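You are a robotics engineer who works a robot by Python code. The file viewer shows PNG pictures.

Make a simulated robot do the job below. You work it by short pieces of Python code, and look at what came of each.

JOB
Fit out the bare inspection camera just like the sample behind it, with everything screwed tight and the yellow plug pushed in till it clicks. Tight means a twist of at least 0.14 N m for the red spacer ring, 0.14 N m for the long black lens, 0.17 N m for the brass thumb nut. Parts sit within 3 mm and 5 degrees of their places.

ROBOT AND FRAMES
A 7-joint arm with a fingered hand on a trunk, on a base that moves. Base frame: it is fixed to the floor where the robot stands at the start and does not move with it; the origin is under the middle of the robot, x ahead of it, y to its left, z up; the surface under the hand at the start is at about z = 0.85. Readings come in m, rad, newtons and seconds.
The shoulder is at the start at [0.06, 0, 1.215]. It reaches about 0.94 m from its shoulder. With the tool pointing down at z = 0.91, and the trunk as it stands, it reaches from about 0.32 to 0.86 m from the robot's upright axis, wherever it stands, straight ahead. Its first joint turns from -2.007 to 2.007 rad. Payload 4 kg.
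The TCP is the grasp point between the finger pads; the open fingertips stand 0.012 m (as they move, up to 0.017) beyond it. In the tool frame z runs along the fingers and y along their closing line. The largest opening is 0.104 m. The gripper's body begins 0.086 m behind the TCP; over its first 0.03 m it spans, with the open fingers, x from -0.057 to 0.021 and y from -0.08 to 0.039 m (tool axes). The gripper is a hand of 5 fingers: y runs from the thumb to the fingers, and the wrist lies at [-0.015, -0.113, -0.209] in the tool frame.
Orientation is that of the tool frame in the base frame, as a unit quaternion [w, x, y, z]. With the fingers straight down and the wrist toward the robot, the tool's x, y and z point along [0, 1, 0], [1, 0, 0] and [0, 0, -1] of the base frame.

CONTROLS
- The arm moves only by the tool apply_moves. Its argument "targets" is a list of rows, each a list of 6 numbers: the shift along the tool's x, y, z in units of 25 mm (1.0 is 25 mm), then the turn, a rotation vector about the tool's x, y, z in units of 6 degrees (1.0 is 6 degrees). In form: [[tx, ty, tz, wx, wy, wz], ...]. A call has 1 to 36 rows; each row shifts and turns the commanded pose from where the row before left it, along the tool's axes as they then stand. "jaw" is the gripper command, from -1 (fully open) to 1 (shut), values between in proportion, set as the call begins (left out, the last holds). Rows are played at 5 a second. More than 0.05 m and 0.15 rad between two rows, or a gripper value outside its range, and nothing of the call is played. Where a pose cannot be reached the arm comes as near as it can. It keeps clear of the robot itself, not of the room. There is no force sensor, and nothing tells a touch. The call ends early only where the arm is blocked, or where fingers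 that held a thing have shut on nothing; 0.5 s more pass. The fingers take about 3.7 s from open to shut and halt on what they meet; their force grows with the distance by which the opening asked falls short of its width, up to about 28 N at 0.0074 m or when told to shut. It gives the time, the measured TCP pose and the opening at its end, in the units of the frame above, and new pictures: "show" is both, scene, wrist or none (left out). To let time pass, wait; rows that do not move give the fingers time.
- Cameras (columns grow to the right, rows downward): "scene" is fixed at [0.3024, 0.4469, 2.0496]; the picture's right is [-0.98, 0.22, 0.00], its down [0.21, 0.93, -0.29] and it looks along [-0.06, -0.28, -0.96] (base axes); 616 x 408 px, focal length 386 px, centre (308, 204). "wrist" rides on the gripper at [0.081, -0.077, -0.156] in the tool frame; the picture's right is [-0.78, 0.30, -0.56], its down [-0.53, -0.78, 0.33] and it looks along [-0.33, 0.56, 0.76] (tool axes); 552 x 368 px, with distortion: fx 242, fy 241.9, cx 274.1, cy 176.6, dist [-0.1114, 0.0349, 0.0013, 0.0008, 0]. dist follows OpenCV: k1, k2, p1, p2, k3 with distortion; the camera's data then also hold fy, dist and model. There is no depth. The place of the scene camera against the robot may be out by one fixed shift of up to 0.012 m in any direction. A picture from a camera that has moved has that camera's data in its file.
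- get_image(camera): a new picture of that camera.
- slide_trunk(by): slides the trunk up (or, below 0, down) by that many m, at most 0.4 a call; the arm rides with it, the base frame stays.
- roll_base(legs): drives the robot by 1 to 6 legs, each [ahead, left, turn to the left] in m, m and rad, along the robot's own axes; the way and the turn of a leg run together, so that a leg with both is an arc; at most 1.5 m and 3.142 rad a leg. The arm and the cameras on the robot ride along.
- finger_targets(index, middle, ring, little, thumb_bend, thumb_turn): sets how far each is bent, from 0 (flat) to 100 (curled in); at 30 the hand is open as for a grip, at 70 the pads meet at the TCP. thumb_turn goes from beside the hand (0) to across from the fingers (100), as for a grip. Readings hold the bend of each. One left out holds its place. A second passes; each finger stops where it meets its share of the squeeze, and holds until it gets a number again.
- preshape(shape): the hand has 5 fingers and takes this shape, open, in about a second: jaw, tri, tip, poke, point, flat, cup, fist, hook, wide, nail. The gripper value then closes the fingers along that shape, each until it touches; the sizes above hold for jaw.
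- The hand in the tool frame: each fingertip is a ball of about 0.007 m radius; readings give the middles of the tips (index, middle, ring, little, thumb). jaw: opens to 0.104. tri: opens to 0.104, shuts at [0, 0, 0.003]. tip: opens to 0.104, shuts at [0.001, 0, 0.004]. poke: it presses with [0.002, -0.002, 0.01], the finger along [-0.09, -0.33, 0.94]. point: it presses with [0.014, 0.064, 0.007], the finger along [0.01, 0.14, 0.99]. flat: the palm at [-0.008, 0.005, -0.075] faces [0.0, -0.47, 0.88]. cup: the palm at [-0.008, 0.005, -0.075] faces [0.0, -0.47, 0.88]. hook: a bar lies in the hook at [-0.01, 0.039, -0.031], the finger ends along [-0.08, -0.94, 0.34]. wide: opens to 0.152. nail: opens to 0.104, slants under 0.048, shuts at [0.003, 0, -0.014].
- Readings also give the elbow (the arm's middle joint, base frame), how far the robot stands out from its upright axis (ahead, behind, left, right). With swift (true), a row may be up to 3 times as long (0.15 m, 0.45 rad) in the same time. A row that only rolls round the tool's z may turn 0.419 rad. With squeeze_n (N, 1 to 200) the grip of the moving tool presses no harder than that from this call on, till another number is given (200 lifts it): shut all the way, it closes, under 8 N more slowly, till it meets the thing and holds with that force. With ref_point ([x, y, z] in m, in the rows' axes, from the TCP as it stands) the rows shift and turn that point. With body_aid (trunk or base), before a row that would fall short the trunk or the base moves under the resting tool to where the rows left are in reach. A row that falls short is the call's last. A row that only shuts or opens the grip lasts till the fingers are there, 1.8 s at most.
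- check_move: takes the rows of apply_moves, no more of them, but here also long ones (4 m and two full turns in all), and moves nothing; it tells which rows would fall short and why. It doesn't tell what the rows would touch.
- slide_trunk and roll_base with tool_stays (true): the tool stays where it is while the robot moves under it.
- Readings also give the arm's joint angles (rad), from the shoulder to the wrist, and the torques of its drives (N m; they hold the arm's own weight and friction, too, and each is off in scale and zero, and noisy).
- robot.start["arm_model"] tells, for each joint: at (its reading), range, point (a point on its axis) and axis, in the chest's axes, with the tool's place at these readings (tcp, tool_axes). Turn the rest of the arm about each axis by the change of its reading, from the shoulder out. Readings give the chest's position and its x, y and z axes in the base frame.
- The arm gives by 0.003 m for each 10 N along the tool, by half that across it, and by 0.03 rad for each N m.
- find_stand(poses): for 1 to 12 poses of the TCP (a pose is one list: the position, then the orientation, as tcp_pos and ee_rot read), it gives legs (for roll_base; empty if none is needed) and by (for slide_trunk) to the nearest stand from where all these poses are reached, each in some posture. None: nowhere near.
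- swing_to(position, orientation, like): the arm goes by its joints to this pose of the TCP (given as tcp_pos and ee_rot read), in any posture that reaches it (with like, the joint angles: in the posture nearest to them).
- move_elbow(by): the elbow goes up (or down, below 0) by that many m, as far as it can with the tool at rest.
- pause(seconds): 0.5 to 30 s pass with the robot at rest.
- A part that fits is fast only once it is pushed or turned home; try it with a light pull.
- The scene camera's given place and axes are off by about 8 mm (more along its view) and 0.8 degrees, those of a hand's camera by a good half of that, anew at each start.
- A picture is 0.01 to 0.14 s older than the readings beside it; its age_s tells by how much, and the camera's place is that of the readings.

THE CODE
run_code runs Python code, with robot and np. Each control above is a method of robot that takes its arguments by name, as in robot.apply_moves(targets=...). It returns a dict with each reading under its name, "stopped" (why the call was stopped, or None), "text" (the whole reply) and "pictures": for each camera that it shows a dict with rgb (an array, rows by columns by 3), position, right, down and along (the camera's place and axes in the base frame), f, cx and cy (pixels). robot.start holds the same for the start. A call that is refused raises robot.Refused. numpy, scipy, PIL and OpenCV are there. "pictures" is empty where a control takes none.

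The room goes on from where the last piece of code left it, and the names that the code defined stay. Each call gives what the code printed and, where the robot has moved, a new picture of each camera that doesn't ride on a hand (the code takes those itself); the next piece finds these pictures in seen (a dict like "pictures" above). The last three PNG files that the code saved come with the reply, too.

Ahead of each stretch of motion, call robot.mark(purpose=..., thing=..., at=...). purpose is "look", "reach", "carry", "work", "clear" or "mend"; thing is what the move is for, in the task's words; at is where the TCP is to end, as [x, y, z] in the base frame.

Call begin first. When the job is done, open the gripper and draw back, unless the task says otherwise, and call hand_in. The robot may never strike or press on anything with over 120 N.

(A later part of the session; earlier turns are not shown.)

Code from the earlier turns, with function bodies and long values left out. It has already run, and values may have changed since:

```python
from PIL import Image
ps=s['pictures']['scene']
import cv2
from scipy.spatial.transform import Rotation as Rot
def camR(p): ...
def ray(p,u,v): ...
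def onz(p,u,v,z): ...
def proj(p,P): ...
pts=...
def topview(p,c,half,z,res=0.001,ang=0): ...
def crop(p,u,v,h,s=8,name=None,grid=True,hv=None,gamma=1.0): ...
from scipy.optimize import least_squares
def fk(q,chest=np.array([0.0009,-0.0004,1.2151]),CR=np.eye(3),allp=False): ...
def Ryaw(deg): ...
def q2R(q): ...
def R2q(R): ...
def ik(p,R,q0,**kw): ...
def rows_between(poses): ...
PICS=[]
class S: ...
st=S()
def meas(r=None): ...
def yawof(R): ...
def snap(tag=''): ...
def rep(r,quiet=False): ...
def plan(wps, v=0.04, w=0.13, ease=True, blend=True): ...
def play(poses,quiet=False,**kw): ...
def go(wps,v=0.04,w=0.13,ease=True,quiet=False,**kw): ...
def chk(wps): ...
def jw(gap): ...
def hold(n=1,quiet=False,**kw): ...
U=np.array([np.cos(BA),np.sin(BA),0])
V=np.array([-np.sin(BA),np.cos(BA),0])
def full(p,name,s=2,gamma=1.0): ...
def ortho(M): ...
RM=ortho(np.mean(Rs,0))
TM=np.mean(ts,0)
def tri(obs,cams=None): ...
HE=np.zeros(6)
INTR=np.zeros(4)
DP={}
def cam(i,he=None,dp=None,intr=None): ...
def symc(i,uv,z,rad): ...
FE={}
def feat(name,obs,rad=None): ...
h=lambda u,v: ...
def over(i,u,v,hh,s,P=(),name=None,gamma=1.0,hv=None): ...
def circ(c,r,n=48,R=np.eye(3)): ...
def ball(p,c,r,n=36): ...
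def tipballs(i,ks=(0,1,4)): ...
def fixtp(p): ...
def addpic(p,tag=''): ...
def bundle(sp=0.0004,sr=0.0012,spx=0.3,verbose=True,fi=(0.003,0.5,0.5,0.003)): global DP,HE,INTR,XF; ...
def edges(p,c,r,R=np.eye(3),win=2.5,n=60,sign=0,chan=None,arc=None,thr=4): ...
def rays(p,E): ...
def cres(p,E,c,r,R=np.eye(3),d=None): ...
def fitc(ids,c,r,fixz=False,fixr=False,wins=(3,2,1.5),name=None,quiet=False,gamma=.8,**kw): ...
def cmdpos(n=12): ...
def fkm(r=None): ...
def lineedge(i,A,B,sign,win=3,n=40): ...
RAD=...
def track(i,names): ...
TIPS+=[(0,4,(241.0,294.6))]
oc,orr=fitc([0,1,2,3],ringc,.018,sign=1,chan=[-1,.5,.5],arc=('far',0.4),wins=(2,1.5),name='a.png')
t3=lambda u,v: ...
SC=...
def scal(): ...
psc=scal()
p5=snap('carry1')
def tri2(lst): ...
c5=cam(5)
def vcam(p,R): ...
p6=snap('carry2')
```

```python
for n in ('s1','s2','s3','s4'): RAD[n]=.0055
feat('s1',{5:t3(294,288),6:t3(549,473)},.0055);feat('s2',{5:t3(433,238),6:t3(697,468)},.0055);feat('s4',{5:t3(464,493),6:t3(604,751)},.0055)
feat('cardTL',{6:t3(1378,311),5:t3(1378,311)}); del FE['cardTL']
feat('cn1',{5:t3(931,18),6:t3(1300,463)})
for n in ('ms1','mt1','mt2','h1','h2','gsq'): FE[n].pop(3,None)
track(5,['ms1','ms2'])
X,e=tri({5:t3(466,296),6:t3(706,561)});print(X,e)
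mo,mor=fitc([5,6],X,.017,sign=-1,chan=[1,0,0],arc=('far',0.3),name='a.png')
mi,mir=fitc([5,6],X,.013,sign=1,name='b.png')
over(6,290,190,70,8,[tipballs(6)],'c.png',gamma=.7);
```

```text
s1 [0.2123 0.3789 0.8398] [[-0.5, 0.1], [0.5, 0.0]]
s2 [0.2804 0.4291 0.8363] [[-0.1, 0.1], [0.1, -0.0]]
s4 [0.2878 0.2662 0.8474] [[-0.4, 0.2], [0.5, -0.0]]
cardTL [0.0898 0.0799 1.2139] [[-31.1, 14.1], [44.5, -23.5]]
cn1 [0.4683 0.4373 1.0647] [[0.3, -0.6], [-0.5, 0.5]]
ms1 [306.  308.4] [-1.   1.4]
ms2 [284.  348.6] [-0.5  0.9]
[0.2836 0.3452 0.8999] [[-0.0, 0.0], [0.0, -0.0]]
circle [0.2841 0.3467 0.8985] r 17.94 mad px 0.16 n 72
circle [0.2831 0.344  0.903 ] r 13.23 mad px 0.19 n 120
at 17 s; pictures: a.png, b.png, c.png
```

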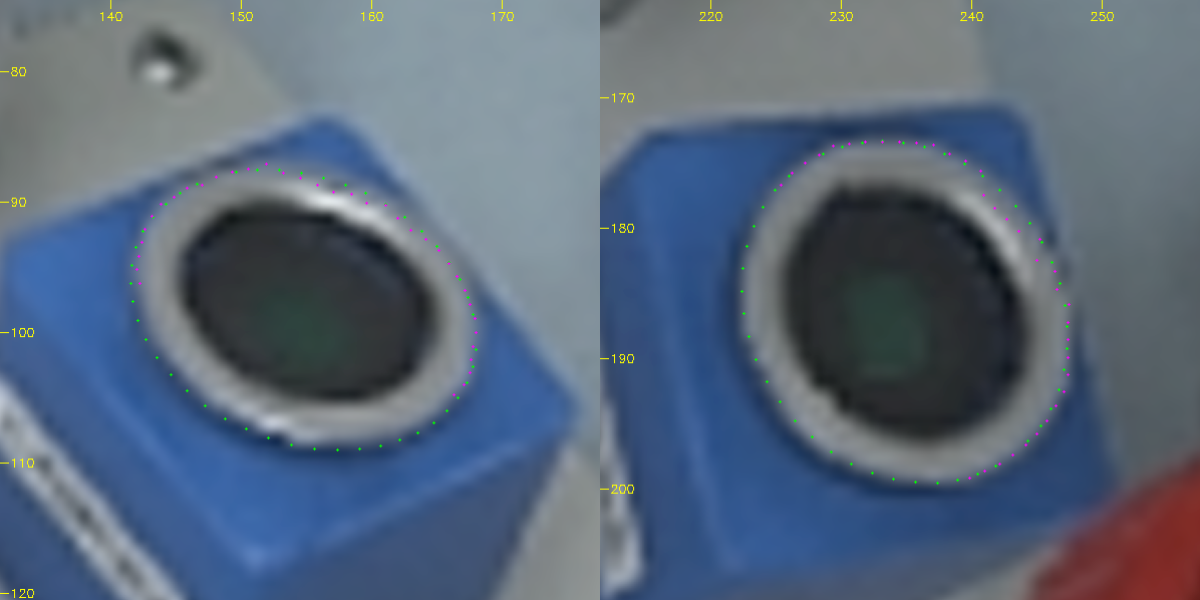

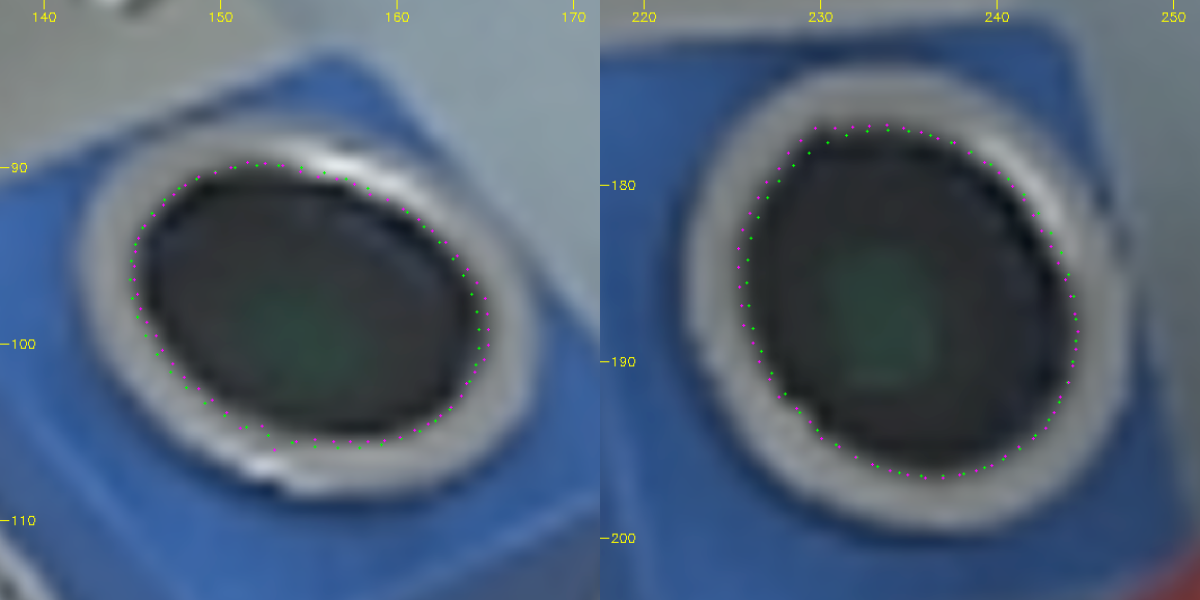

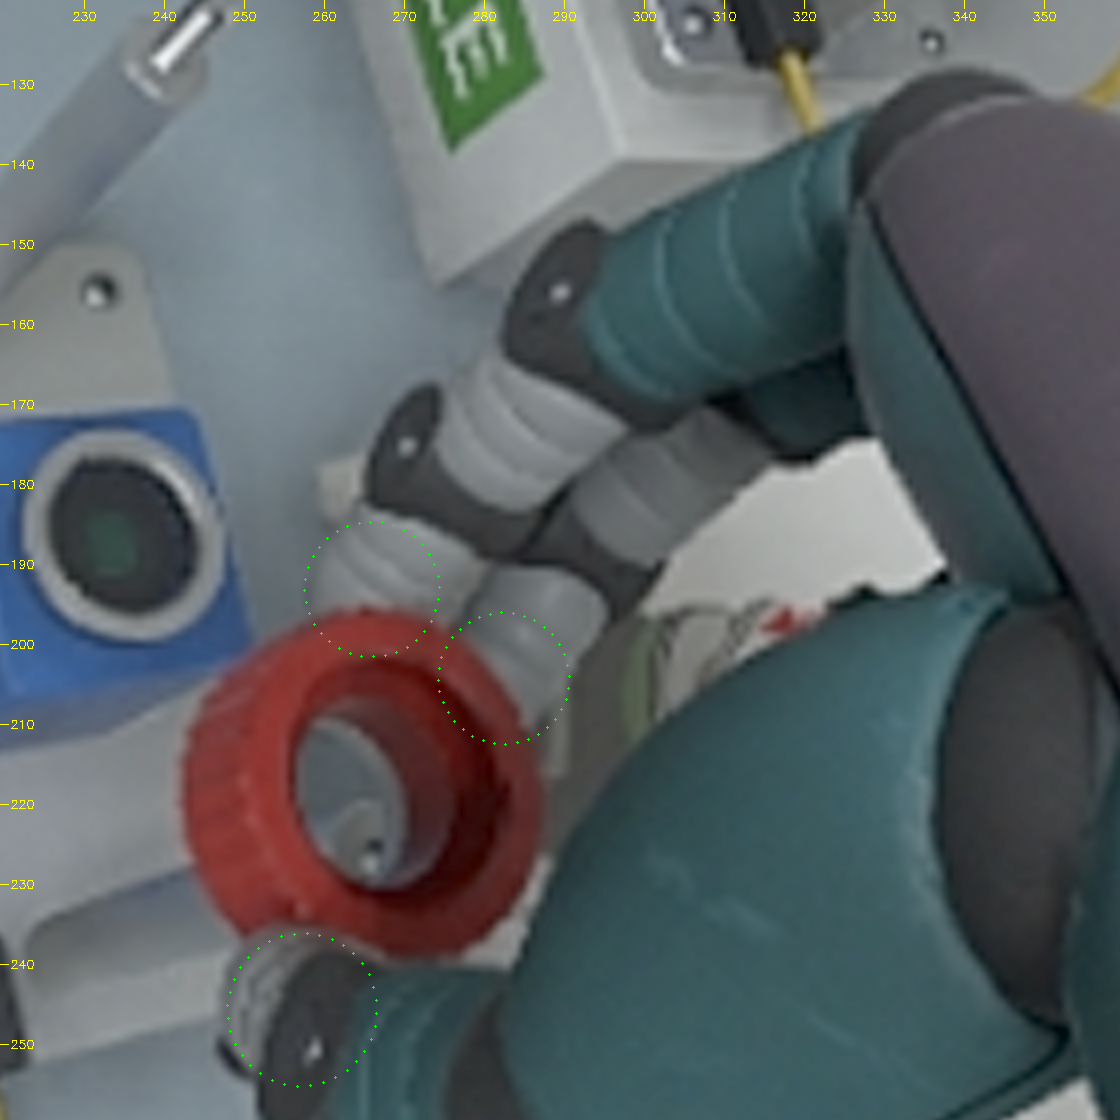

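```python
SX=np.array([-0.009,0.0135,-0.0058,-0.0075,0.0192,0.0033])
_cam=cam
def cam(i,he=None,dp=None,intr=None):
    if isinstance(i,int) and i==999:
        x=DP.get(999,SX) if dp is None else dp
        p=dict(ps); R=Rot.from_rotvec(x[3:]).as_matrix()@ortho(camR(ps)); p.update(position=ps['position']+x[:3],right=R[:,0],down=R[:,1],along=R[:,2]); return p
    return _cam(i,he,dp,intr)
def scam(p): o=cam(999); o['rgb']=p['rgb']; return o
EQZ=[['s1','s2','s3','s4'],['ms1','ms2','ms3'],['mt1','mt2'],['h1','h2'],['earL','earR']]
def bundle(sp=0.0007,sr=0.002,spx=0.3,verbose=True,fi=(0.002,0.5,0.5,0.003)):
    global HE,INTR,DP,XF
    names=[n for n in FE if len(FE[n])>1]; ids=sorted({i for n in names for i in FE[n]})
    X0=np.array([tri(FE[n])[0] for n in names])
    byi={i:[(k,FE[n][i]) for k,n in enumerate(names) if i in FE[n]] for i in ids}
    sig=np.array([[.012]*3+[.014]*3 if i==999 else [sp]*3+[sr]*3 for i in ids])
    mu=np.array([np.zeros(6) if i==999 else .5*np.r_[PICS[i]['tp_read']-PICS[i]['tp'],Rot.from_matrix(PICS[i]['tR']@RM@ortho(camR(PICS[i])).T).as_rotvec()] for i in ids])
    cache={}
    def cc(i,he,dp,it):
        k=(i,he.tobytes(),dp.tobytes(),it.tobytes())
        if k not in cache:
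            if len(cache)>3000: cache.clear()
            cache[k]=cam(i,he,dp,it)
        return cache[k]
    def f(x,det=False):
        he=x[:6];it=x[6:10];dp=x[10:10+6*len(ids)].reshape(-1,6);X=x[10+6*len(ids):].reshape(-1,3); r=[]
        for j,i in enumerate(ids):
            p=cc(i,he,dp[j],it); ks=[k for k,_ in byi[i]]; e=proj(p,X[ks])-np.array([uv for _,uv in byi[i]]); r.append(e.ravel()/spx)
            if det:
                for k,ee in zip(ks,e):
                    if np.hypot(*ee)>0.8: print('  big',i,names[k],ee.round(1))
        if det: print('rms px',np.sqrt(np.mean(np.concatenate(r)**2))*spx)
        for i,k,uv in TIPS:
            p=cc(i,he,np.zeros(6),it); e=proj(p,p['tp']+p['tR']@p['tips'][k])[0]-uv; r.append(e/0.6)
            if det: print(' tip',i,k,e.round(1),end='')
        for g in EQZ:
            z=np.array([X[names.index(n),2] for n in g if n in names]); r.append((z-z.mean())/.0003)
        r+=[he[:3]/.004,he[3:]/.008,it/np.array(fi),((dp-mu)/sig).ravel()]
        return np.concatenate(r)
    x0=np.r_[HE,INTR,np.concatenate([DP.get(i,SX if i==999 else np.zeros(6)) for i in ids]),X0.ravel()]
    s=least_squares(f,x0,x_scale='jac',loss='soft_l1',f_scale=2.5,max_nfev=20); x=s.x
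    HE=x[:6].copy();INTR=x[6:10].copy();DP.update({i:x[10+6*j:16+6*j].copy() for j,i in enumerate(ids)}); XF=dict(zip(names,x[10+6*len(ids):].reshape(-1,3)))
    sd=np.sqrt(np.diag(np.linalg.inv(s.jac.T@s.jac))); f(x,True)
    print('\nHE',(HE*1e3).round(1),'+-',(sd[:6]*1e3).round(1),'intr',INTR)
    if verbose:
        for i in ids: print(' dp',i,(DP[i]*1e3).round(1))
        for n,e in zip(names,sd[10+6*len(ids):].reshape(-1,3)): print(' ',n,XF[n],(e*1e3).round(1))
RAD['s3']=.0055
feat('s3',{5:t3(583,419),999:t3(819,826)},.007); FE['s3'][6]=np.array([266.0,226.2])
for n,uv in dict(ms1=(619,583),ms2=(670,534),mt1=(613,516),h1=(484,427),h2=(508,405),sock=(464,579),nutA=(393,389),gsq=(304,270),s1=(965,855),s2=(912,913),s4=(872,769)).items(): feat(n,{999:t3(*uv)},max(RAD[n],.007))
RAD['mount']=.016
feat('mount',{5:t3(466,296),6:t3(706,561),999:t3(891,834)},.016)
FE['ring0']={i:proj(cam(i),fitc([i],oc,.018,fixz=True,fixr=True,sign=1,chan=[-1,.5,.5],arc=('far',0.4),wins=(2,1.5),quiet=True)[0])[0] for i in range(4)}
del FE['cn1']
bundle()
c=cam(6)
def toolcam(i):
    c=cam(i); o=dict(c); R=c['tR'].T@camR(c); o.update(position=c['tR'].T@(c['position']-c['tp']),right=R[:,0],down=R[:,1],along=R[:,2]); return o
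tc=toolcam(6)
def onx(p,u,v,x): d=ray(p,u,v); return p['position']+d*(x-p['position'][0])/d[0]
for x in (.016,.018,.02): print('DIP',onx(tc,270.3,175,x),'PIP',onx(tc,289.5,156,x+.001),'thumbIP',onx(tc,258.5,250.5,x-.008))
```

```text
s3 [0.3459 0.3019 0.8684] [[-0.1, -0.1], [-0.1, -0.0]]
ms1 [ 0.5068 -0.0027  0.8551] [[0.2, 0.3], [0.6, 0.2], [1.0, -0.3], [0.8, -1.2], [0.4, 0.0]]
ms2 [ 0.4462 -0.0444  0.8563] [[0.1, 0.0], [0.2, 0.2], [0.3, 0.0], [1.0, -0.7], [0.6, -0.6], [0.3, 0.1]]
mt1 [ 0.4866 -0.0365  0.9504] [[0.1, -0.1], [0.1, 0.0], [-0.3, 0.2], [0.0, -0.0]]
h1 [ 0.6212 -0.2008  0.8826] [[0.2, 0.1], [0.0, -0.2], [0.2, -0.3], [0.2, 0.2]]
h2 [ 0.5914 -0.2221  0.8823] [[0.2, 0.1], [0.0, -0.2], [-0.0, -0.3], [0.3, 0.2]]
sock [ 0.6659 -0.0352  0.8643] [[0.3, 0.0], [0.0, -0.1], [-0.2, -0.5], [0.3, 0.1]]
nutA [ 0.7227 -0.2811  0.8609] [[0.4, 0.0], [0.0, -0.1], [-0.1, -0.3], [0.1, 0.2], [0.3, 0.3]]
gsq [ 0.7993 -0.4412  0.8836] [[0.1, 0.1], [0.1, -0.1], [-0.0, 0.1]]
s1 [0.2117 0.3616 0.8679] [[-1.6, -1.4], [0.0, 1.6], [-0.2, 0.2]]
s2 [0.274  0.4054 0.8678] [[-1.1, -1.2], [0.3, 1.6], [-0.0, 0.2]]
s4 [0.283  0.2593 0.8689] [[-1.2, -0.9], [0.5, 2.4], [0.1, 0.4]]
mount [0.2783 0.3322 0.9215] [[-1.1, -1.1], [0.5, 2.0], [0.1, 0.2]]
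  big 5 s3 [ 0.5 -3.5]
  big 6 s3 [-10.4   5.5]
  big 999 s3 [0.1 2.7]
rms px 1.1189105100447978
 tip 2 0 [0.4 0.1] tip 2 1 [-0.   0.7] tip 2 4 [-0.  -0.6] tip 0 4 [ 0.1 -0.4]
HE [-2.4 -0.5 -1.6  1.9 -5.6  0.6] +- [0.6 0.7 0.9 3.  2.6 2.9] intr [-0.001  -0.2228  0.0029  0.0019]
 dp 0 [-0.5  0.  -0.1 -0.7  1.8  1.8]
 dp 1 [-0.2 -0.3 -0.1  0.1 -0.7  0.3]
 dp 2 [ 0.2  0.7 -0.1 -1.1 -0.6 -0.5]
 dp 3 [ 0.7  0.4  0.3  2.3  1.2 -3.9]
 dp 5 [-1.3  0.9  0.9  1.2 -2.2  4.3]
 dp 6 [ 0.6 -1.4 -0.5 -2.9  1.4 -2. ]
 dp 999 [-9.8  9.  -0.2 -1.  19.2  3. ]
  ms1 [ 0.5067 -0.001   0.8554] [0.7 0.7 1.5]
  ms2 [ 0.4462 -0.0433  0.8555] [0.6 0.6 1.5]
  ms3 [ 0.5083 -0.1312  0.8554] [0.8 0.9 1.5]
  mt1 [ 0.4863 -0.0356  0.9504] [0.6 0.7 1.4]
  mt2 [ 0.5289 -0.096   0.9504] [0.7 0.8 1.4]
  h1 [ 0.6213 -0.1992  0.8834] [1.  1.2 1.7]
  h2 [ 0.5913 -0.2205  0.8834] [0.9 1.2 1.7]
  sock [ 0.6659 -0.0336  0.8646] [1.5 1.1 2.1]
  earR [ 0.7383 -0.0389  0.8692] [3.8 1.3 3.9]
  earL [0.6597 0.0427 0.8692] [2.8 1.7 3.9]
  nutA [ 0.7216 -0.2779  0.8639] [1.5 1.7 1.9]
  gsq [ 0.7964 -0.4346  0.8881] [2.3 3.  2.7]
  s1 [0.2104 0.363  0.8664] [1.1 1.9 2.6]
  s2 [0.2728 0.4075 0.8664] [1.3 2.1 2.6]
  s4 [0.2824 0.2606 0.8665] [1.  1.1 2.6]
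  s3 [0.3465 0.3123 0.8666] [1.5 4.1 2.6]
  mount [0.2772 0.3335 0.9205] [1.1 1.6 2.4]
  ring0 [ 0.4689 -0.1463  0.8643] [0.6 0.8 1.5]
DIP [ 0.016   0.0298 -0.0075] PIP [ 0.017   0.0375 -0.031 ] thumbIP [ 0.008  -0.0325 -0.0166]
DIP [ 0.018   0.0264 -0.0123] PIP [ 0.019   0.0338 -0.0351] thumbIP [ 0.01   -0.0338 -0.0206]
DIP [ 0.02   0.023 -0.017] PIP [ 0.021   0.0301 -0.0391] thumbIP [ 0.012  -0.0351 -0.0245]
at 17 s; pictures: none, as the robot has not moved
```

```python
del FE['s3'][6]
bundle(sr=.003)
def axR(a): return Rot.from_rotvec([a[0],a[1],0]).as_matrix()
def fitrev(cams,c,parts,R0=np.eye(3),tilt=.05,wins=(3,2,1.5,1.2),zs=None,name=None,gamma=.7,quiet=False,a0=(0,0)):
    # parts: dicts dz,r,(sdz,sr priors), edge kw ; axis = R0[:,2] (up)
    n=len(parts); x0=np.r_[c,0,0,[q['dz'] for q in parts],[q['r'] for q in parts]].astype(float); x=x0.copy(); x[3:5]=a0
    sg=np.r_[1,1,zs or 1,tilt,tilt,[q.get('sdz',1e-6) for q in parts],[q.get('sr',1e-6) for q in parts]]
    def geo(x):
        R=R0@axR(x[3:5]); return R,[(x[:3]+R[:,2]*x[5+k],x[5+n+k]) for k in range(n)]
    for win in wins:
        R,G=geo(x); Es=[]
        for j,p in enumerate(cams):
            for k,q in enumerate(parts):
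                E=edges(p,G[k][0],G[k][1],R,win=win,**{a:b for a,b in q.items() if a in('sign','chan','arc','thr','n')})
                if 'keep' in q and len(E): E=E[q['keep'](E)]
                if len(E): Es.append((j,k,E,rays(p,E)))
        def f(y):
            R,G=geo(y); return np.concatenate([cres(cams[j],E,*G[k],R,d) for j,k,E,d in Es])
        def g(y):
            e=f(y); s=win/5; return np.r_[np.sign(e)*s*np.sqrt(np.log1p((e/s)**2))/.6,(y-x0)/sg]
        s=least_squares(g,x,x_scale=1e-3); x=s.x
    R,G=geo(x); sd=np.sqrt(np.diag(np.linalg.pinv(s.jac.T@s.jac)))
    if not quiet: print('rev c',x[:3],'+-',(sd[:3]*1e3).round(1),'axis',R[:,2].round(3),'+-',sd[3:5].round(3),'dz',(x[5:5+n]*1e3).round(1),'r',(x[5+n:]*1e3).round(2),'mad %.2f'%np.median(abs(f(x))),'n',len(f(x)))
    if name:
        ims=[]
        for j in list(range(len(cams)))[-3:]:
            p=cams[j]; C=np.vstack([circ(a,b,60,R) for a,b in G]); uv=proj(p,C); m=(uv.max(0)+uv.min(0))/2; hh=int(max(12,np.ptp(uv,axis=0).max()*.7)); W=900 if len(cams)<3 else 600; sc=max(2,W//(2*hh))
            im=overp(p,m[0],m[1],hh,sc,[C]+[np.vstack([p['position']+d for jj,k,E,d in Es if jj==j]+[C[:1]])],gamma=gamma); ims.append(cv2.resize(im,(W,W)))
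        Image.fromarray(np.hstack(ims)).save(name)
    return x[:3],R,x
def overp(p,u,v,hh,s,P=(),name=None,gamma=1.0,hv=None):
    im=crop(p,u,v,hh,s,None,gamma=gamma,hv=hv); u0=int(round(u-hh));v0=int(round(v-(hv or hh)))
    cols=[(0,255,0),(255,0,255),(0,255,255),(255,128,0),(255,255,255)]
    for k,Q in enumerate(P):
        for x,y in proj(p,Q):
            if abs(x)<3000 and abs(y)<3000: cv2.circle(im,(int(round((x-u0+.5)*s-.5)),int(round((y-v0+.5)*s-.5))),1 if s<8 else 2,cols[k%5],-1)
    if name: Image.fromarray(im).save(name)
    return im
FLIP=np.diag([1.,-1,-1])
red=[-1,.5,.5]
RING=[dict(dz=0,r=.0178,sign=1,chan=red,arc=('far',0.05)),dict(dz=-.012,r=.0178,sdz=.002,sign=1,chan=red,arc=('near',0.15)),dict(dz=0,r=.013,sr=.0005,sign=1,chan=[1,0,0],arc=('far',-0.1)),dict(dz=0,r=.013,sr=.0005,sign=-1,chan=red,arc=('near',0.7)),dict(dz=-.016,r=.009,sdz=.002,sr=.0005,sign=-1,chan=red,arc=('far',-0.2))]
rc,rR,rx=fitrev([toolcam(5),toolcam(6)],[0.0005,0,-0.001],RING,FLIP,name='a.png')
rc,rR,rx=fitrev([toolcam(4)],[0.0005,0,-0.001],RING,FLIP,name='b.png')
```

```text
rms px 0.14040490260079203
 tip 2 0 [0.4 0.1] tip 2 1 [0.  0.6] tip 2 4 [-0.1 -0.5] tip 0 4 [ 0.  -0.2]
HE [-2.2 -0.3 -1.3  2.4 -7.2  0.7] +- [0.7 0.7 0.9 3.2 2.9 3. ] intr [-0.0006 -0.2537 -0.0286  0.0015]
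 dp 0 [-0.3  0.1 -0.  -0.1  2.8  2. ]
 dp 1 [-0.2 -0.2 -0.2 -0.2 -1.  -0. ]
 dp 2 [ 0.1  0.7 -0.2 -2.4 -0.8 -1. ]
 dp 3 [ 0.6  0.2  0.4  2.5  1.7 -5. ]
 dp 5 [-1.4  0.6  0.6  2.5 -1.   3.8]
 dp 6 [ 0.6 -1.  -0.4 -3.8 -0.4  0.4]
 dp 999 [-8.6 10.5 -1.7 -2.5 19.9  2.2]
  ms1 [ 0.5066 -0.0014  0.8549] [0.7 0.8 1.5]
  ms2 [ 0.4461 -0.0437  0.855 ] [0.6 0.6 1.5]
  ms3 [ 0.5082 -0.1316  0.8549] [0.8 0.9 1.5]
  mt1 [ 0.4863 -0.0358  0.9498] [0.6 0.7 1.4]
  mt2 [ 0.5289 -0.0963  0.9498] [0.7 0.8 1.4]
  h1 [ 0.621  -0.1996  0.8831] [1.  1.2 1.7]
  h2 [ 0.591  -0.2208  0.8831] [0.9 1.2 1.7]
  sock [ 0.6657 -0.0341  0.864 ] [1.5 1.1 2.2]
  earR [ 0.7381 -0.0394  0.8686] [3.8 1.3 4. ]
  earL [0.6595 0.0423 0.8686] [2.9 1.7 4. ]
  nutA [ 0.7213 -0.2784  0.8635] [1.5 1.8 2.1]
  gsq [ 0.7959 -0.4349  0.8881] [2.4 3.1 2.8]
  s1 [0.2107 0.3629 0.8659] [1.1 1.8 2.6]
  s2 [0.2731 0.4075 0.8659] [1.3 2.1 2.6]
  s4 [0.2829 0.2607 0.866 ] [1.  1.1 2.6]
  s3 [0.3453 0.305  0.866 ] [1.4 1.4 2.6]
  mount [0.2775 0.3336 0.9199] [1.1 1.6 2.4]
  ring0 [ 0.4687 -0.1466  0.8641] [0.6 0.8 1.5]
rev c [-0.0002  0.0013  0.0008] +- [0.6 0.6 1. ] axis [ 0.004  0.013 -1.   ] +- [0.017 0.017] dz [  0.  -13.   -0.    0.  -13.7] r [17.8  17.8  12.7  12.56  9.66] mad 0.13 n 240
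rev c [ 0.0001  0.0006 -0.0009] +- [0.8 0.8 1.4] axis [-0.018  0.008 -1.   ] +- [0.025 0.022] dz [  0.  -12.8  -0.    0.  -16.7] r [17.8  17.8  13.21 12.79  8.82] mad 0.14 n 95
at 17 s; pictures: a.png, b.png
```

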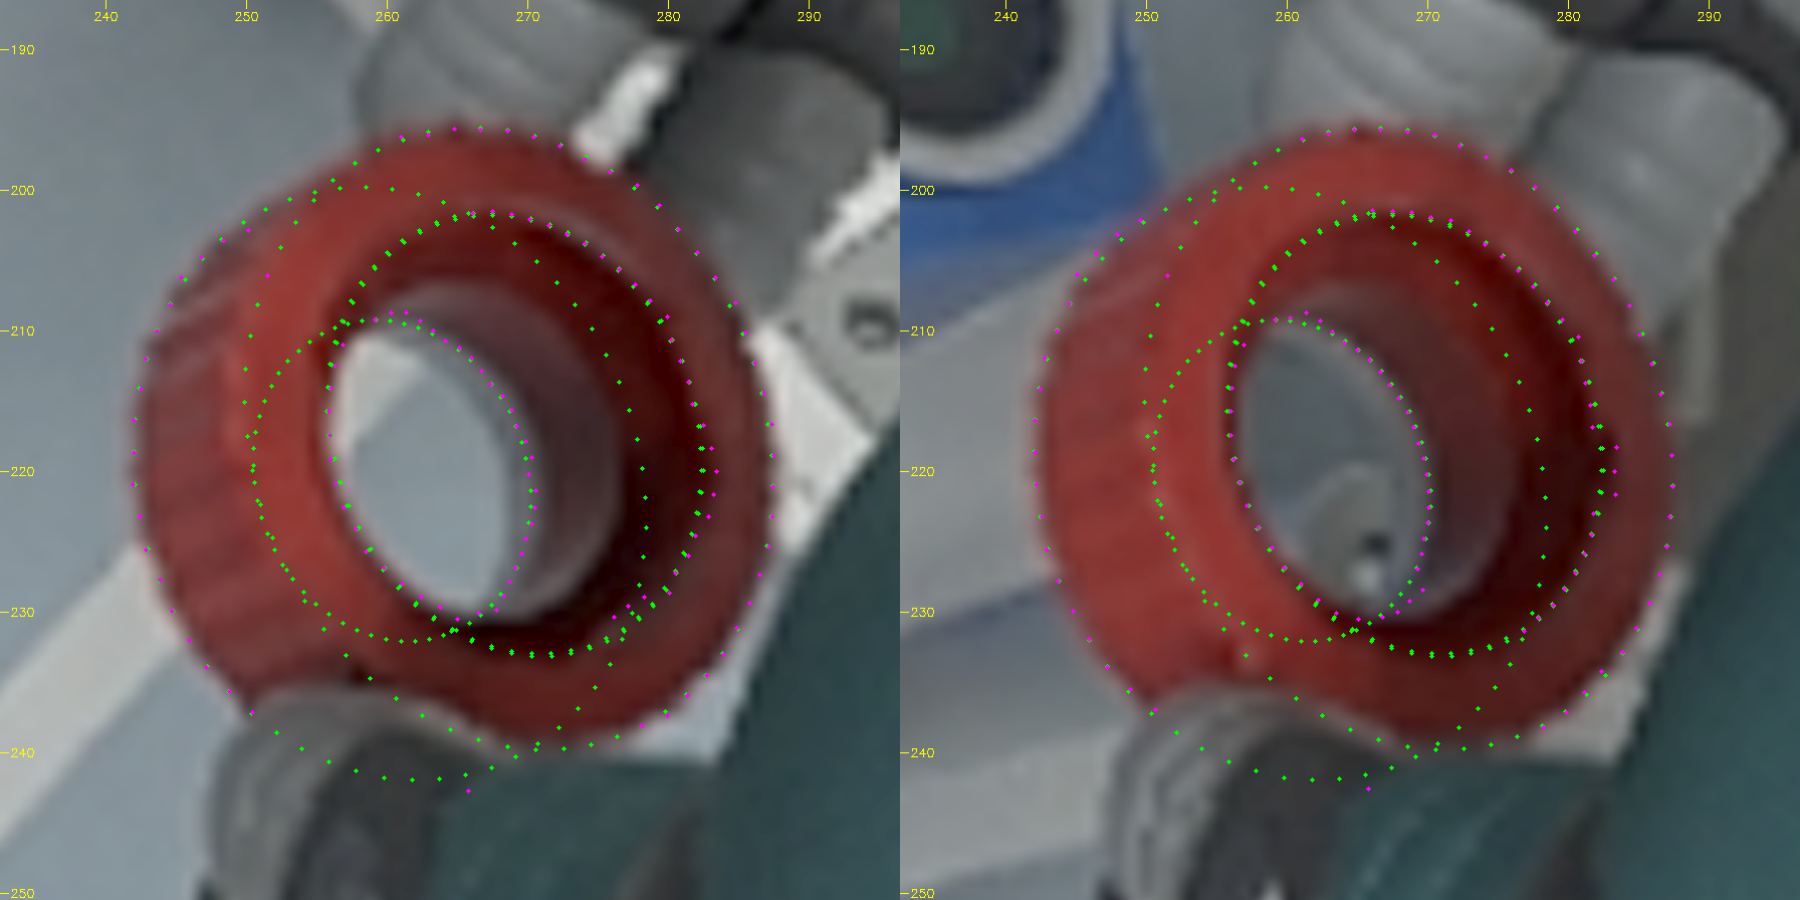

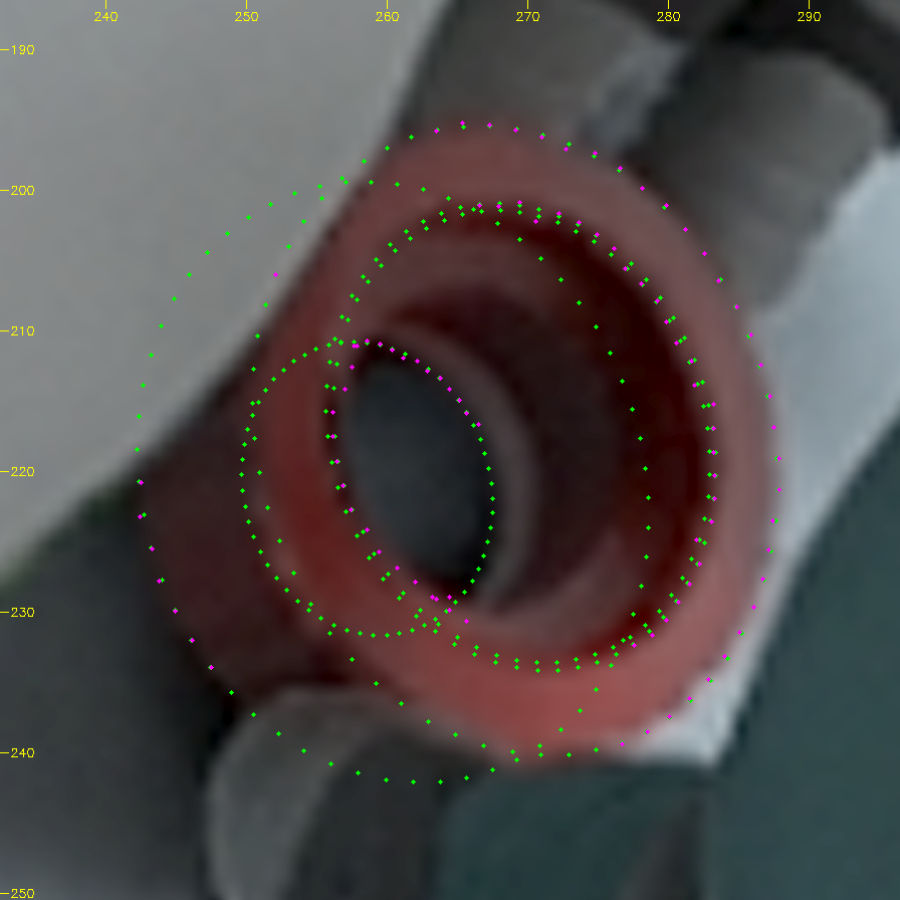

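```python
go([([0.281,0.336,1.005],Ryaw(89)),([0.281,0.337,0.956],Ryaw(90))],v=0.025); p7=snap('above mount')
over(7,276,184,276,3,[np.array([XF[n] for n in('s1','s2','s3','s4','mount')]),circ(XF['mount'],.017)],'a.png',hv=184,gamma=.8);
```

```text
t 18.7 p [0.2799 0.3372 0.9582] yaw 89.8 dp(mm) [-1.1  0.2  2.2] dR(mrad) [ 0.  4. -4.] gap 0.0274 bend [60.0, 61.0, 100.0, 100.0, 58.0, 100.0] tq [-0.45, -12.72, 3.38, -3.26, 0.01, -0.99, -0.01] 
pic 7 above mount
at 19 s; pictures: scene, a.png
```

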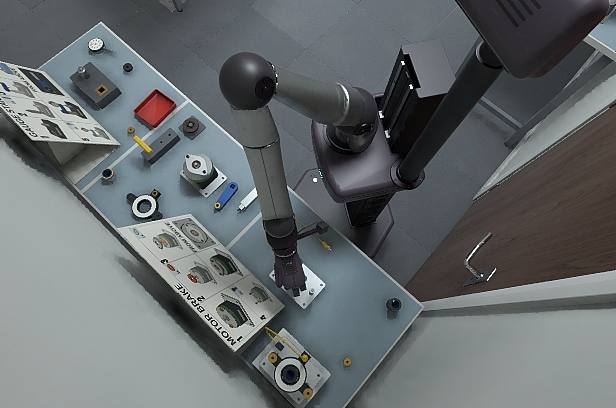

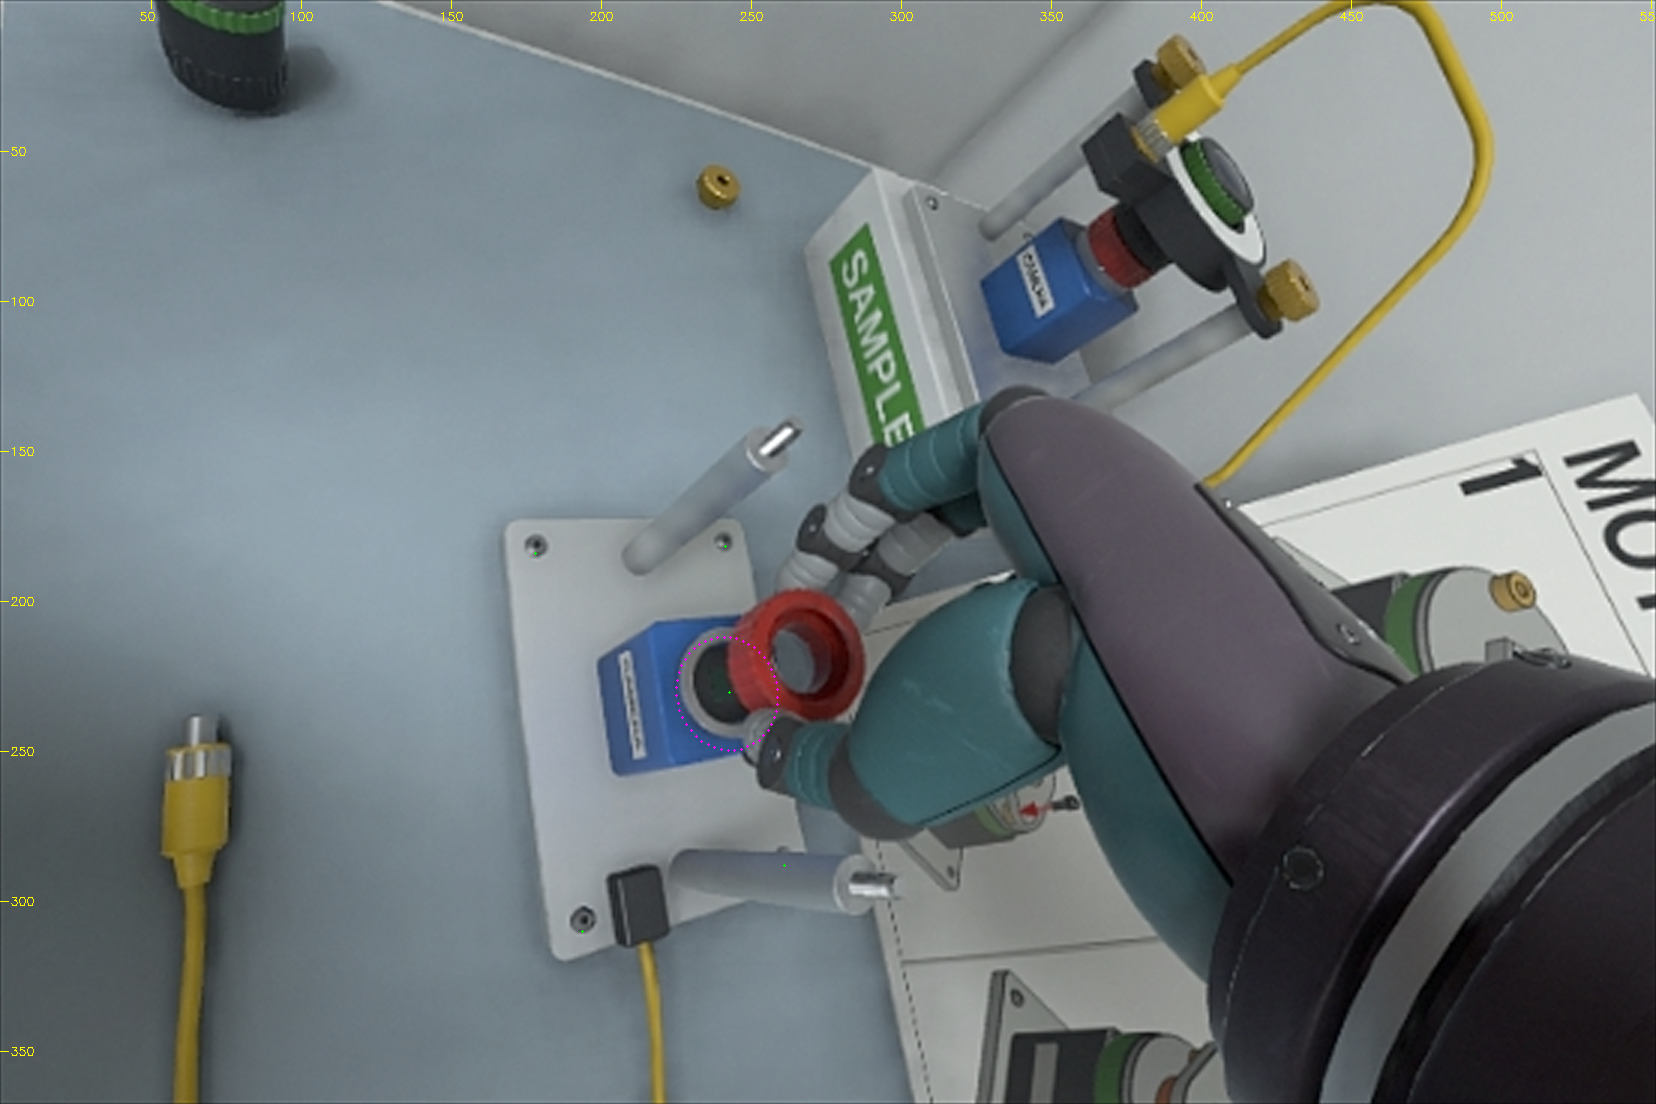

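```python
SFE={n:FE[n].pop(999) for n in FE if 999 in FE[n]}
feat('s1',{7:t3(536,545)},.0055);feat('s2',{7:t3(723,541)},.0055);feat('s4',{7:t3(583,918)},.0055)
RAD['nutB']=.005; feat('nutB',{6:t3(679,173),7:t3(723,180)},.005)
RAD['ss1']=.006; feat('ss1',{6:t3(857,183),7:t3(932,202)},.006)
feat('cn1',{5:t3(931,18),6:t3(1300,463),7:t3(1518,591)}); del FE['cn1']
MOUNT=[dict(dz=0,r=.0172,sr=.0005,sign=-1,chan=[1,0,-.3],arc=('far',0.2)),dict(dz=0,r=.013,sr=.0005,sign=1,chan=[0,1,0])]
def notred(p):
    m=(p['rgb'][...,0].astype(int)-p['rgb'][...,1]>20).astype(np.uint8); m=cv2.dilate(m,np.ones((5,5)))
    return lambda E: m[E[:,1].round().astype(int),E[:,0].round().astype(int)]==0
X=onz(cam(7),243,227,.912)
m7,_,_=fitrev([cam(7)],X,[dict(MOUNT[1],sr=.0002,keep=lambda E:(E[:,0]<246))],tilt=1e-4,zs=1e-4,name='a.png')
FE['mount'][7]=proj(cam(7),m7)[0]
bundle(sr=.003)
for a,b in (('s1','s2'),('s1','s4')): d=XF[b]-XF[a]; print(a,b,np.linalg.norm(d),np.degrees(np.arctan2(d[1],d[0])))
print((XF['s2']+XF['s4'])/2)
print('postL top',tri({5:t3(399,94),6:t3(739,362),7:t3(792,428)}),'shoulder',tri({5:t3(397,125),6:t3(723,382),7:t3(768,448)}))
print('postR top',tri({5:t3(588,319),7:t3(895,886)}),'shoulder',tri({5:t3(577,343),7:t3(855,884)}))
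Image.fromarray(np.hstack([crop(p7,258,147,20,15),crop(p7,288,295,20,15),crop(p7,194,305,20,15)])).save('b.png')
```

```text
s1 [0.2106 0.3699 0.8548] [[0.2, 0.3], [-0.1, -0.8], [0.1, 0.7]]
s2 [0.2751 0.4161 0.8549] [[0.2, 0.2], [-0.0, -0.8], [-0.1, 0.7]]
s4 [0.2847 0.2634 0.8577] [[0.0, 0.3], [0.1, -0.8], [0.1, 0.6]]
nutB [0.1906 0.4878 0.9447] [[-0.1, -0.0], [0.1, 0.0]]
ss1 [0.2703 0.5761 0.9436] [[-0.4, -0.8], [0.4, 1.0]]
cn1 [0.4583 0.4304 1.07  ] [[-0.0, 0.1], [0.5, -1.1], [-0.7, 1.3]]
rev c [0.2798 0.3398 0.912 ] +- [0.2 0.2 0.1] axis [0. 0. 1.] +- [0. 0.] dz [0.] r [13.06] mad 0.08 n 35
rms px 0.12255028399731517
 tip 2 0 [ 0.5 -0. ] tip 2 1 [0.1 0.6] tip 2 4 [-0.2 -0.5] tip 0 4 [-0.2 -0.2]
HE [-2.7 -0.4 -0.9  1.6 -7.5 -1.6] +- [0.7 0.7 0.9 3.2 2.9 2.9] intr [-0.0012 -0.0673  0.0167  0.0015]
 dp 0 [-0.2  0.1 -0.1 -0.5  3.1  2.7]
 dp 1 [-0.2 -0.1 -0.2 -0.2 -0.8  0.7]
 dp 2 [ 0.   0.6 -0.1 -1.5 -1.   0.1]
 dp 3 [ 0.5  0.2  0.6  2.5  1.7 -4.1]
 dp 5 [-1.3  0.1  0.9  2.1 -0.6  1.5]
 dp 6 [ 0.3 -0.4 -0.2 -1.9  0.1  0.6]
 dp 7 [ 0.5 -0.7 -1.  -0.8 -0.5 -1.8]
  ms1 [ 0.5059 -0.0016  0.8556] [0.8 0.8 1.6]
  ms2 [ 0.4458 -0.0439  0.8556] [0.6 0.6 1.6]
  ms3 [ 0.5079 -0.1314  0.8556] [0.8 0.9 1.6]
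  mt1 [ 0.4858 -0.036   0.9504] [0.6 0.7 1.5]
  mt2 [ 0.5284 -0.0961  0.9504] [0.7 0.8 1.5]
  h1 [ 0.621  -0.1991  0.8832] [1.1 1.2 1.8]
  h2 [ 0.5911 -0.2204  0.8833] [1.  1.3 1.8]
  sock [ 0.6627 -0.0337  0.8674] [2.9 1.1 4.2]
  earR [ 0.7368 -0.0387  0.8693] [4.2 1.4 4.4]
  earL [0.6582 0.0424 0.8693] [3.2 1.9 4.4]
  nutA [ 0.7213 -0.2773  0.8638] [1.9 1.8 2.2]
  gsq [ 0.7986 -0.4357  0.8867] [4.6 5.1 3.9]
  s1 [0.2107 0.3681 0.8577] [0.9 1.8 3.2]
  s2 [0.2744 0.414  0.8577] [1.3 2.2 3.2]
  s4 [0.2847 0.2633 0.8578] [1.1 0.9 3.1]
  mount [0.2791 0.3379 0.9137] [1.2 1.5 2.9]
  ring0 [ 0.4687 -0.1466  0.8642] [0.6 0.8 1.5]
  nutB [0.1871 0.5763 0.8758] [ 1.9 33.6 26. ]
  ss1 [0.2746 0.599  0.9301] [ 3.5 15.6  9.1]
s1 s2 0.07851330308550791 35.73385233704896
s1 s4 0.12831568704332624 -54.77032747448571
[0.2795 0.3386 0.8577]
postL top (array([0.2446, 0.384 , 0.9738]), [[0.3, -0.2], [-0.2, 0.1], [-0.2, 0.0]]) shoulder (array([0.2466, 0.3897, 0.953 ]), [[0.7, -0.5], [-0.3, -0.1], [-0.8, 0.4]])
postR top (array([0.3119, 0.2905, 0.9746]), [[-0.0, 0.0], [0.1, -0.0]]) shoulder (array([0.313 , 0.2905, 0.9574]), [[0.1, -0.1], [-0.3, 0.1]])
at 19 s; pictures: a.png, b.png
```

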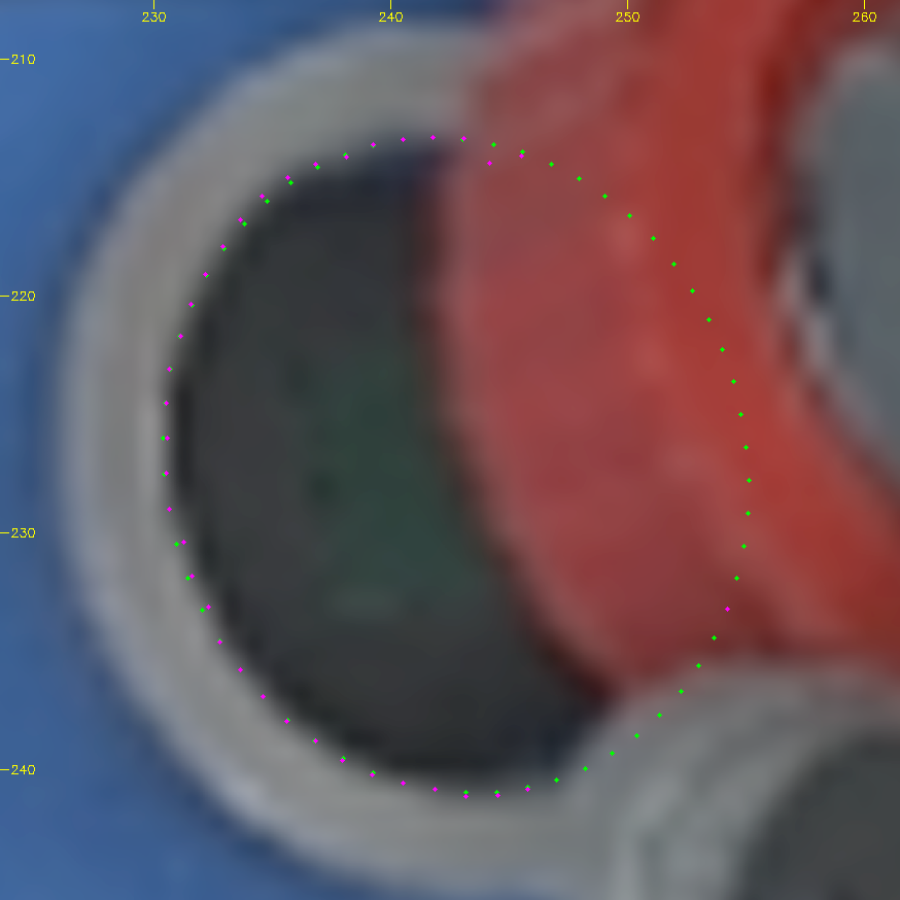

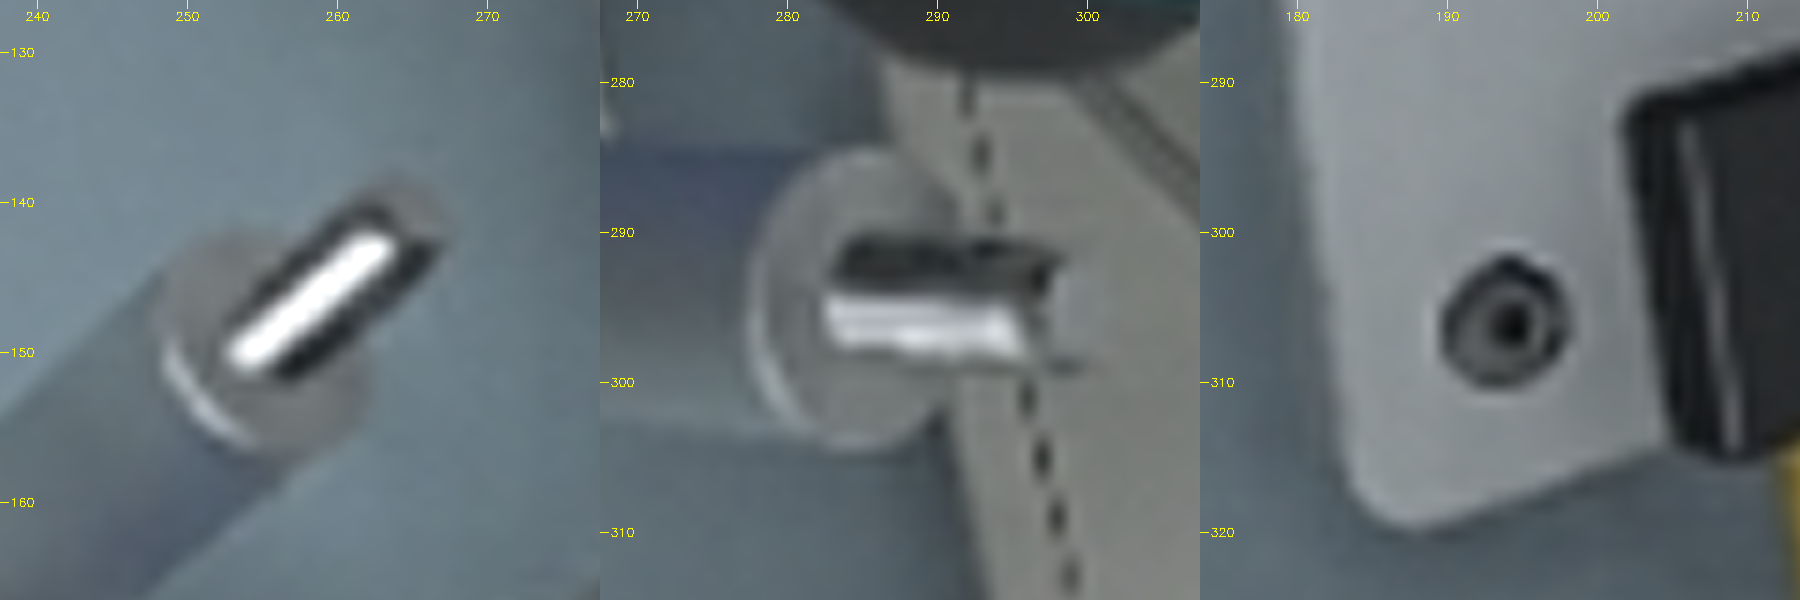

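```python
c=cam(7); MT=onz(c,*FE['mount'][7],0.913); print(MT,'tool',c['tp'])
rc,rR,rx=fitrev([toolcam(5),toolcam(6),toolcam(7)],[0.0005,0,0],RING,FLIP,zs=.0005)
d=MT-(c['tp']+c['tR']@(rc+[0,0,.017])); print('shift',d)
go([(st.cp+d*[1,1,.6],st.cR),(st.cp+d+[0,0,.0005],st.cR)],v=0.008); p8=snap('at mouth')
over(8,262,215,60,9,[circ(MT,.0172),circ(MT-[0,0,.004],.0172),np.array([XF[n] for n in('s1','s2','s4')])],'a.png',gamma=.8);
```

```text
[0.2796 0.3383 0.913 ] tool [0.2799 0.3378 0.9579]
rev c [0.     0.0008 0.0002] +- [0.3 0.3 0.4] axis [ 0.006  0.011 -1.   ] +- [0.016 0.016] dz [ -0.  -12.6  -0.    0.  -13.4] r [17.8  17.8  12.73 12.4   9.62] mad 0.18 n 357
shift [-0.0002 -0.0004 -0.0277]
t 20.3 p [0.279  0.3372 0.931 ] yaw 90.0 dp(mm) [-1.8  0.6  2.2] dR(mrad) [0. 4. 0.] gap 0.0274 bend [60.0, 61.0, 100.0, 100.0, 58.0, 100.0] tq [-0.03, -13.63, 3.18, -4.13, 0.02, -1.07, -0.03] 
pic 8 at mouth
at 20 s; pictures: scene, a.png
```

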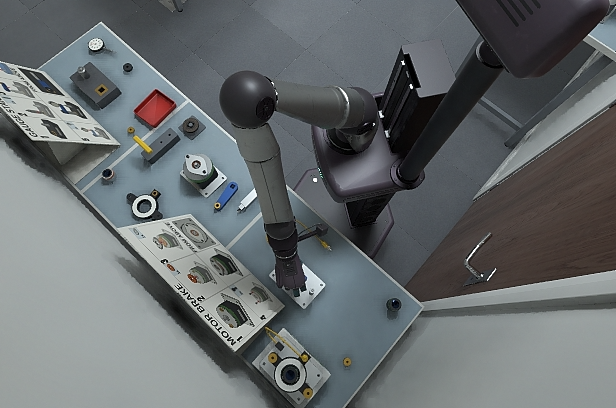

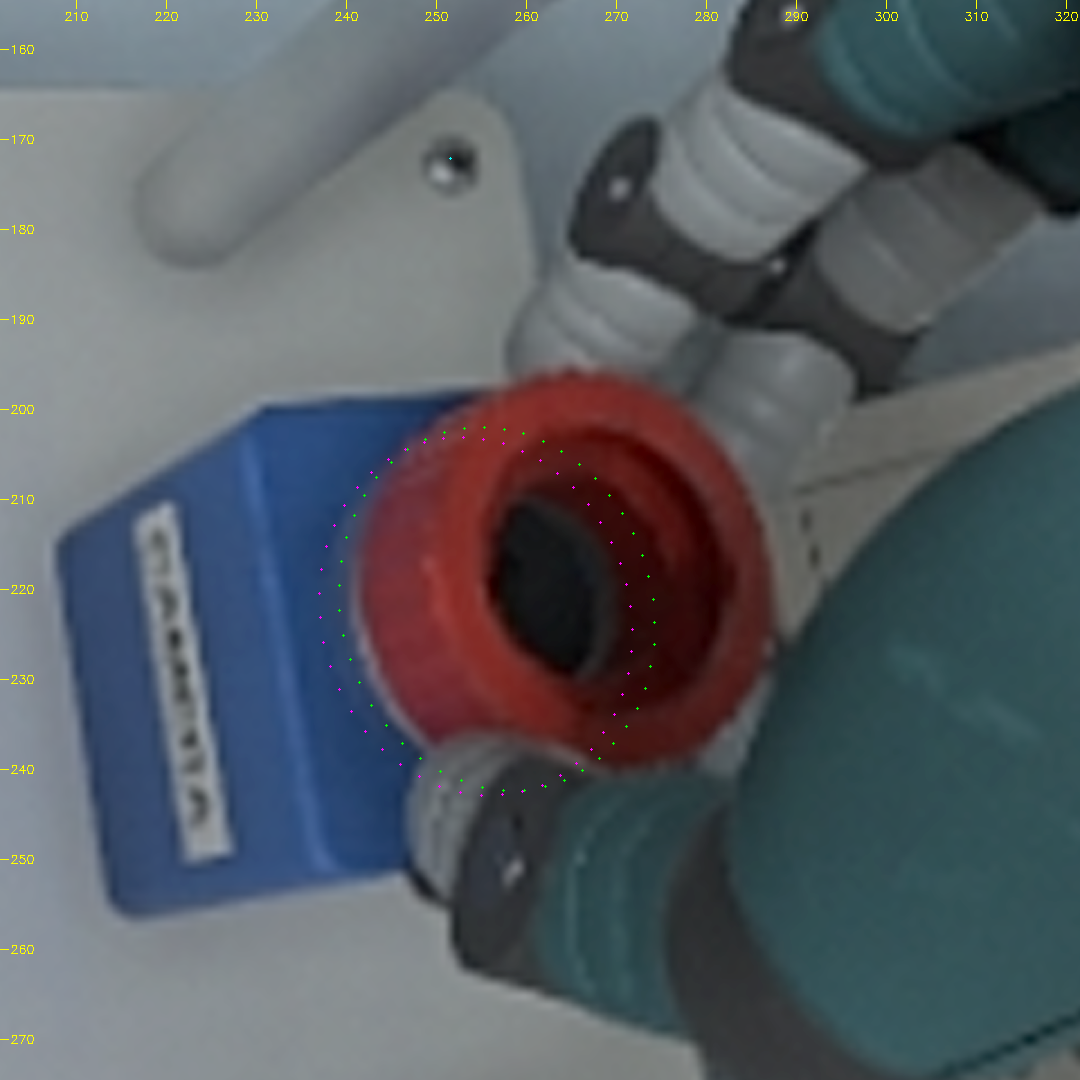

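```python
track(8,['s1','s2','s4','nutB','ss1'])
def cor(name,obs): FE[name]={i:np.array(v,float) for i,v in obs.items()}; print(name,*tri(FE[name]))
Image.fromarray(np.vstack([np.hstack([crop(p5,152,110,32,12,gamma=.8),crop(p6,228,192,32,12,gamma=.8)]),np.hstack([crop(p7,228,232,32,12,gamma=.8),crop(p8,236,226,32,12,gamma=.8)])])).save('a.png')
full(p8,'b.png',3);
```

```text
s1 [185.  172.8] [0.9 0.1]
s2 [251.5 172. ] [1.  0.1]
s4 [202.9 308.9] [0.8 0.1]
nutB [249.   47.1] [-0.8 -1.8]
ss1 [322.5  55.4] [0.2 0.2]
at 20 s; pictures: a.png, b.png
```

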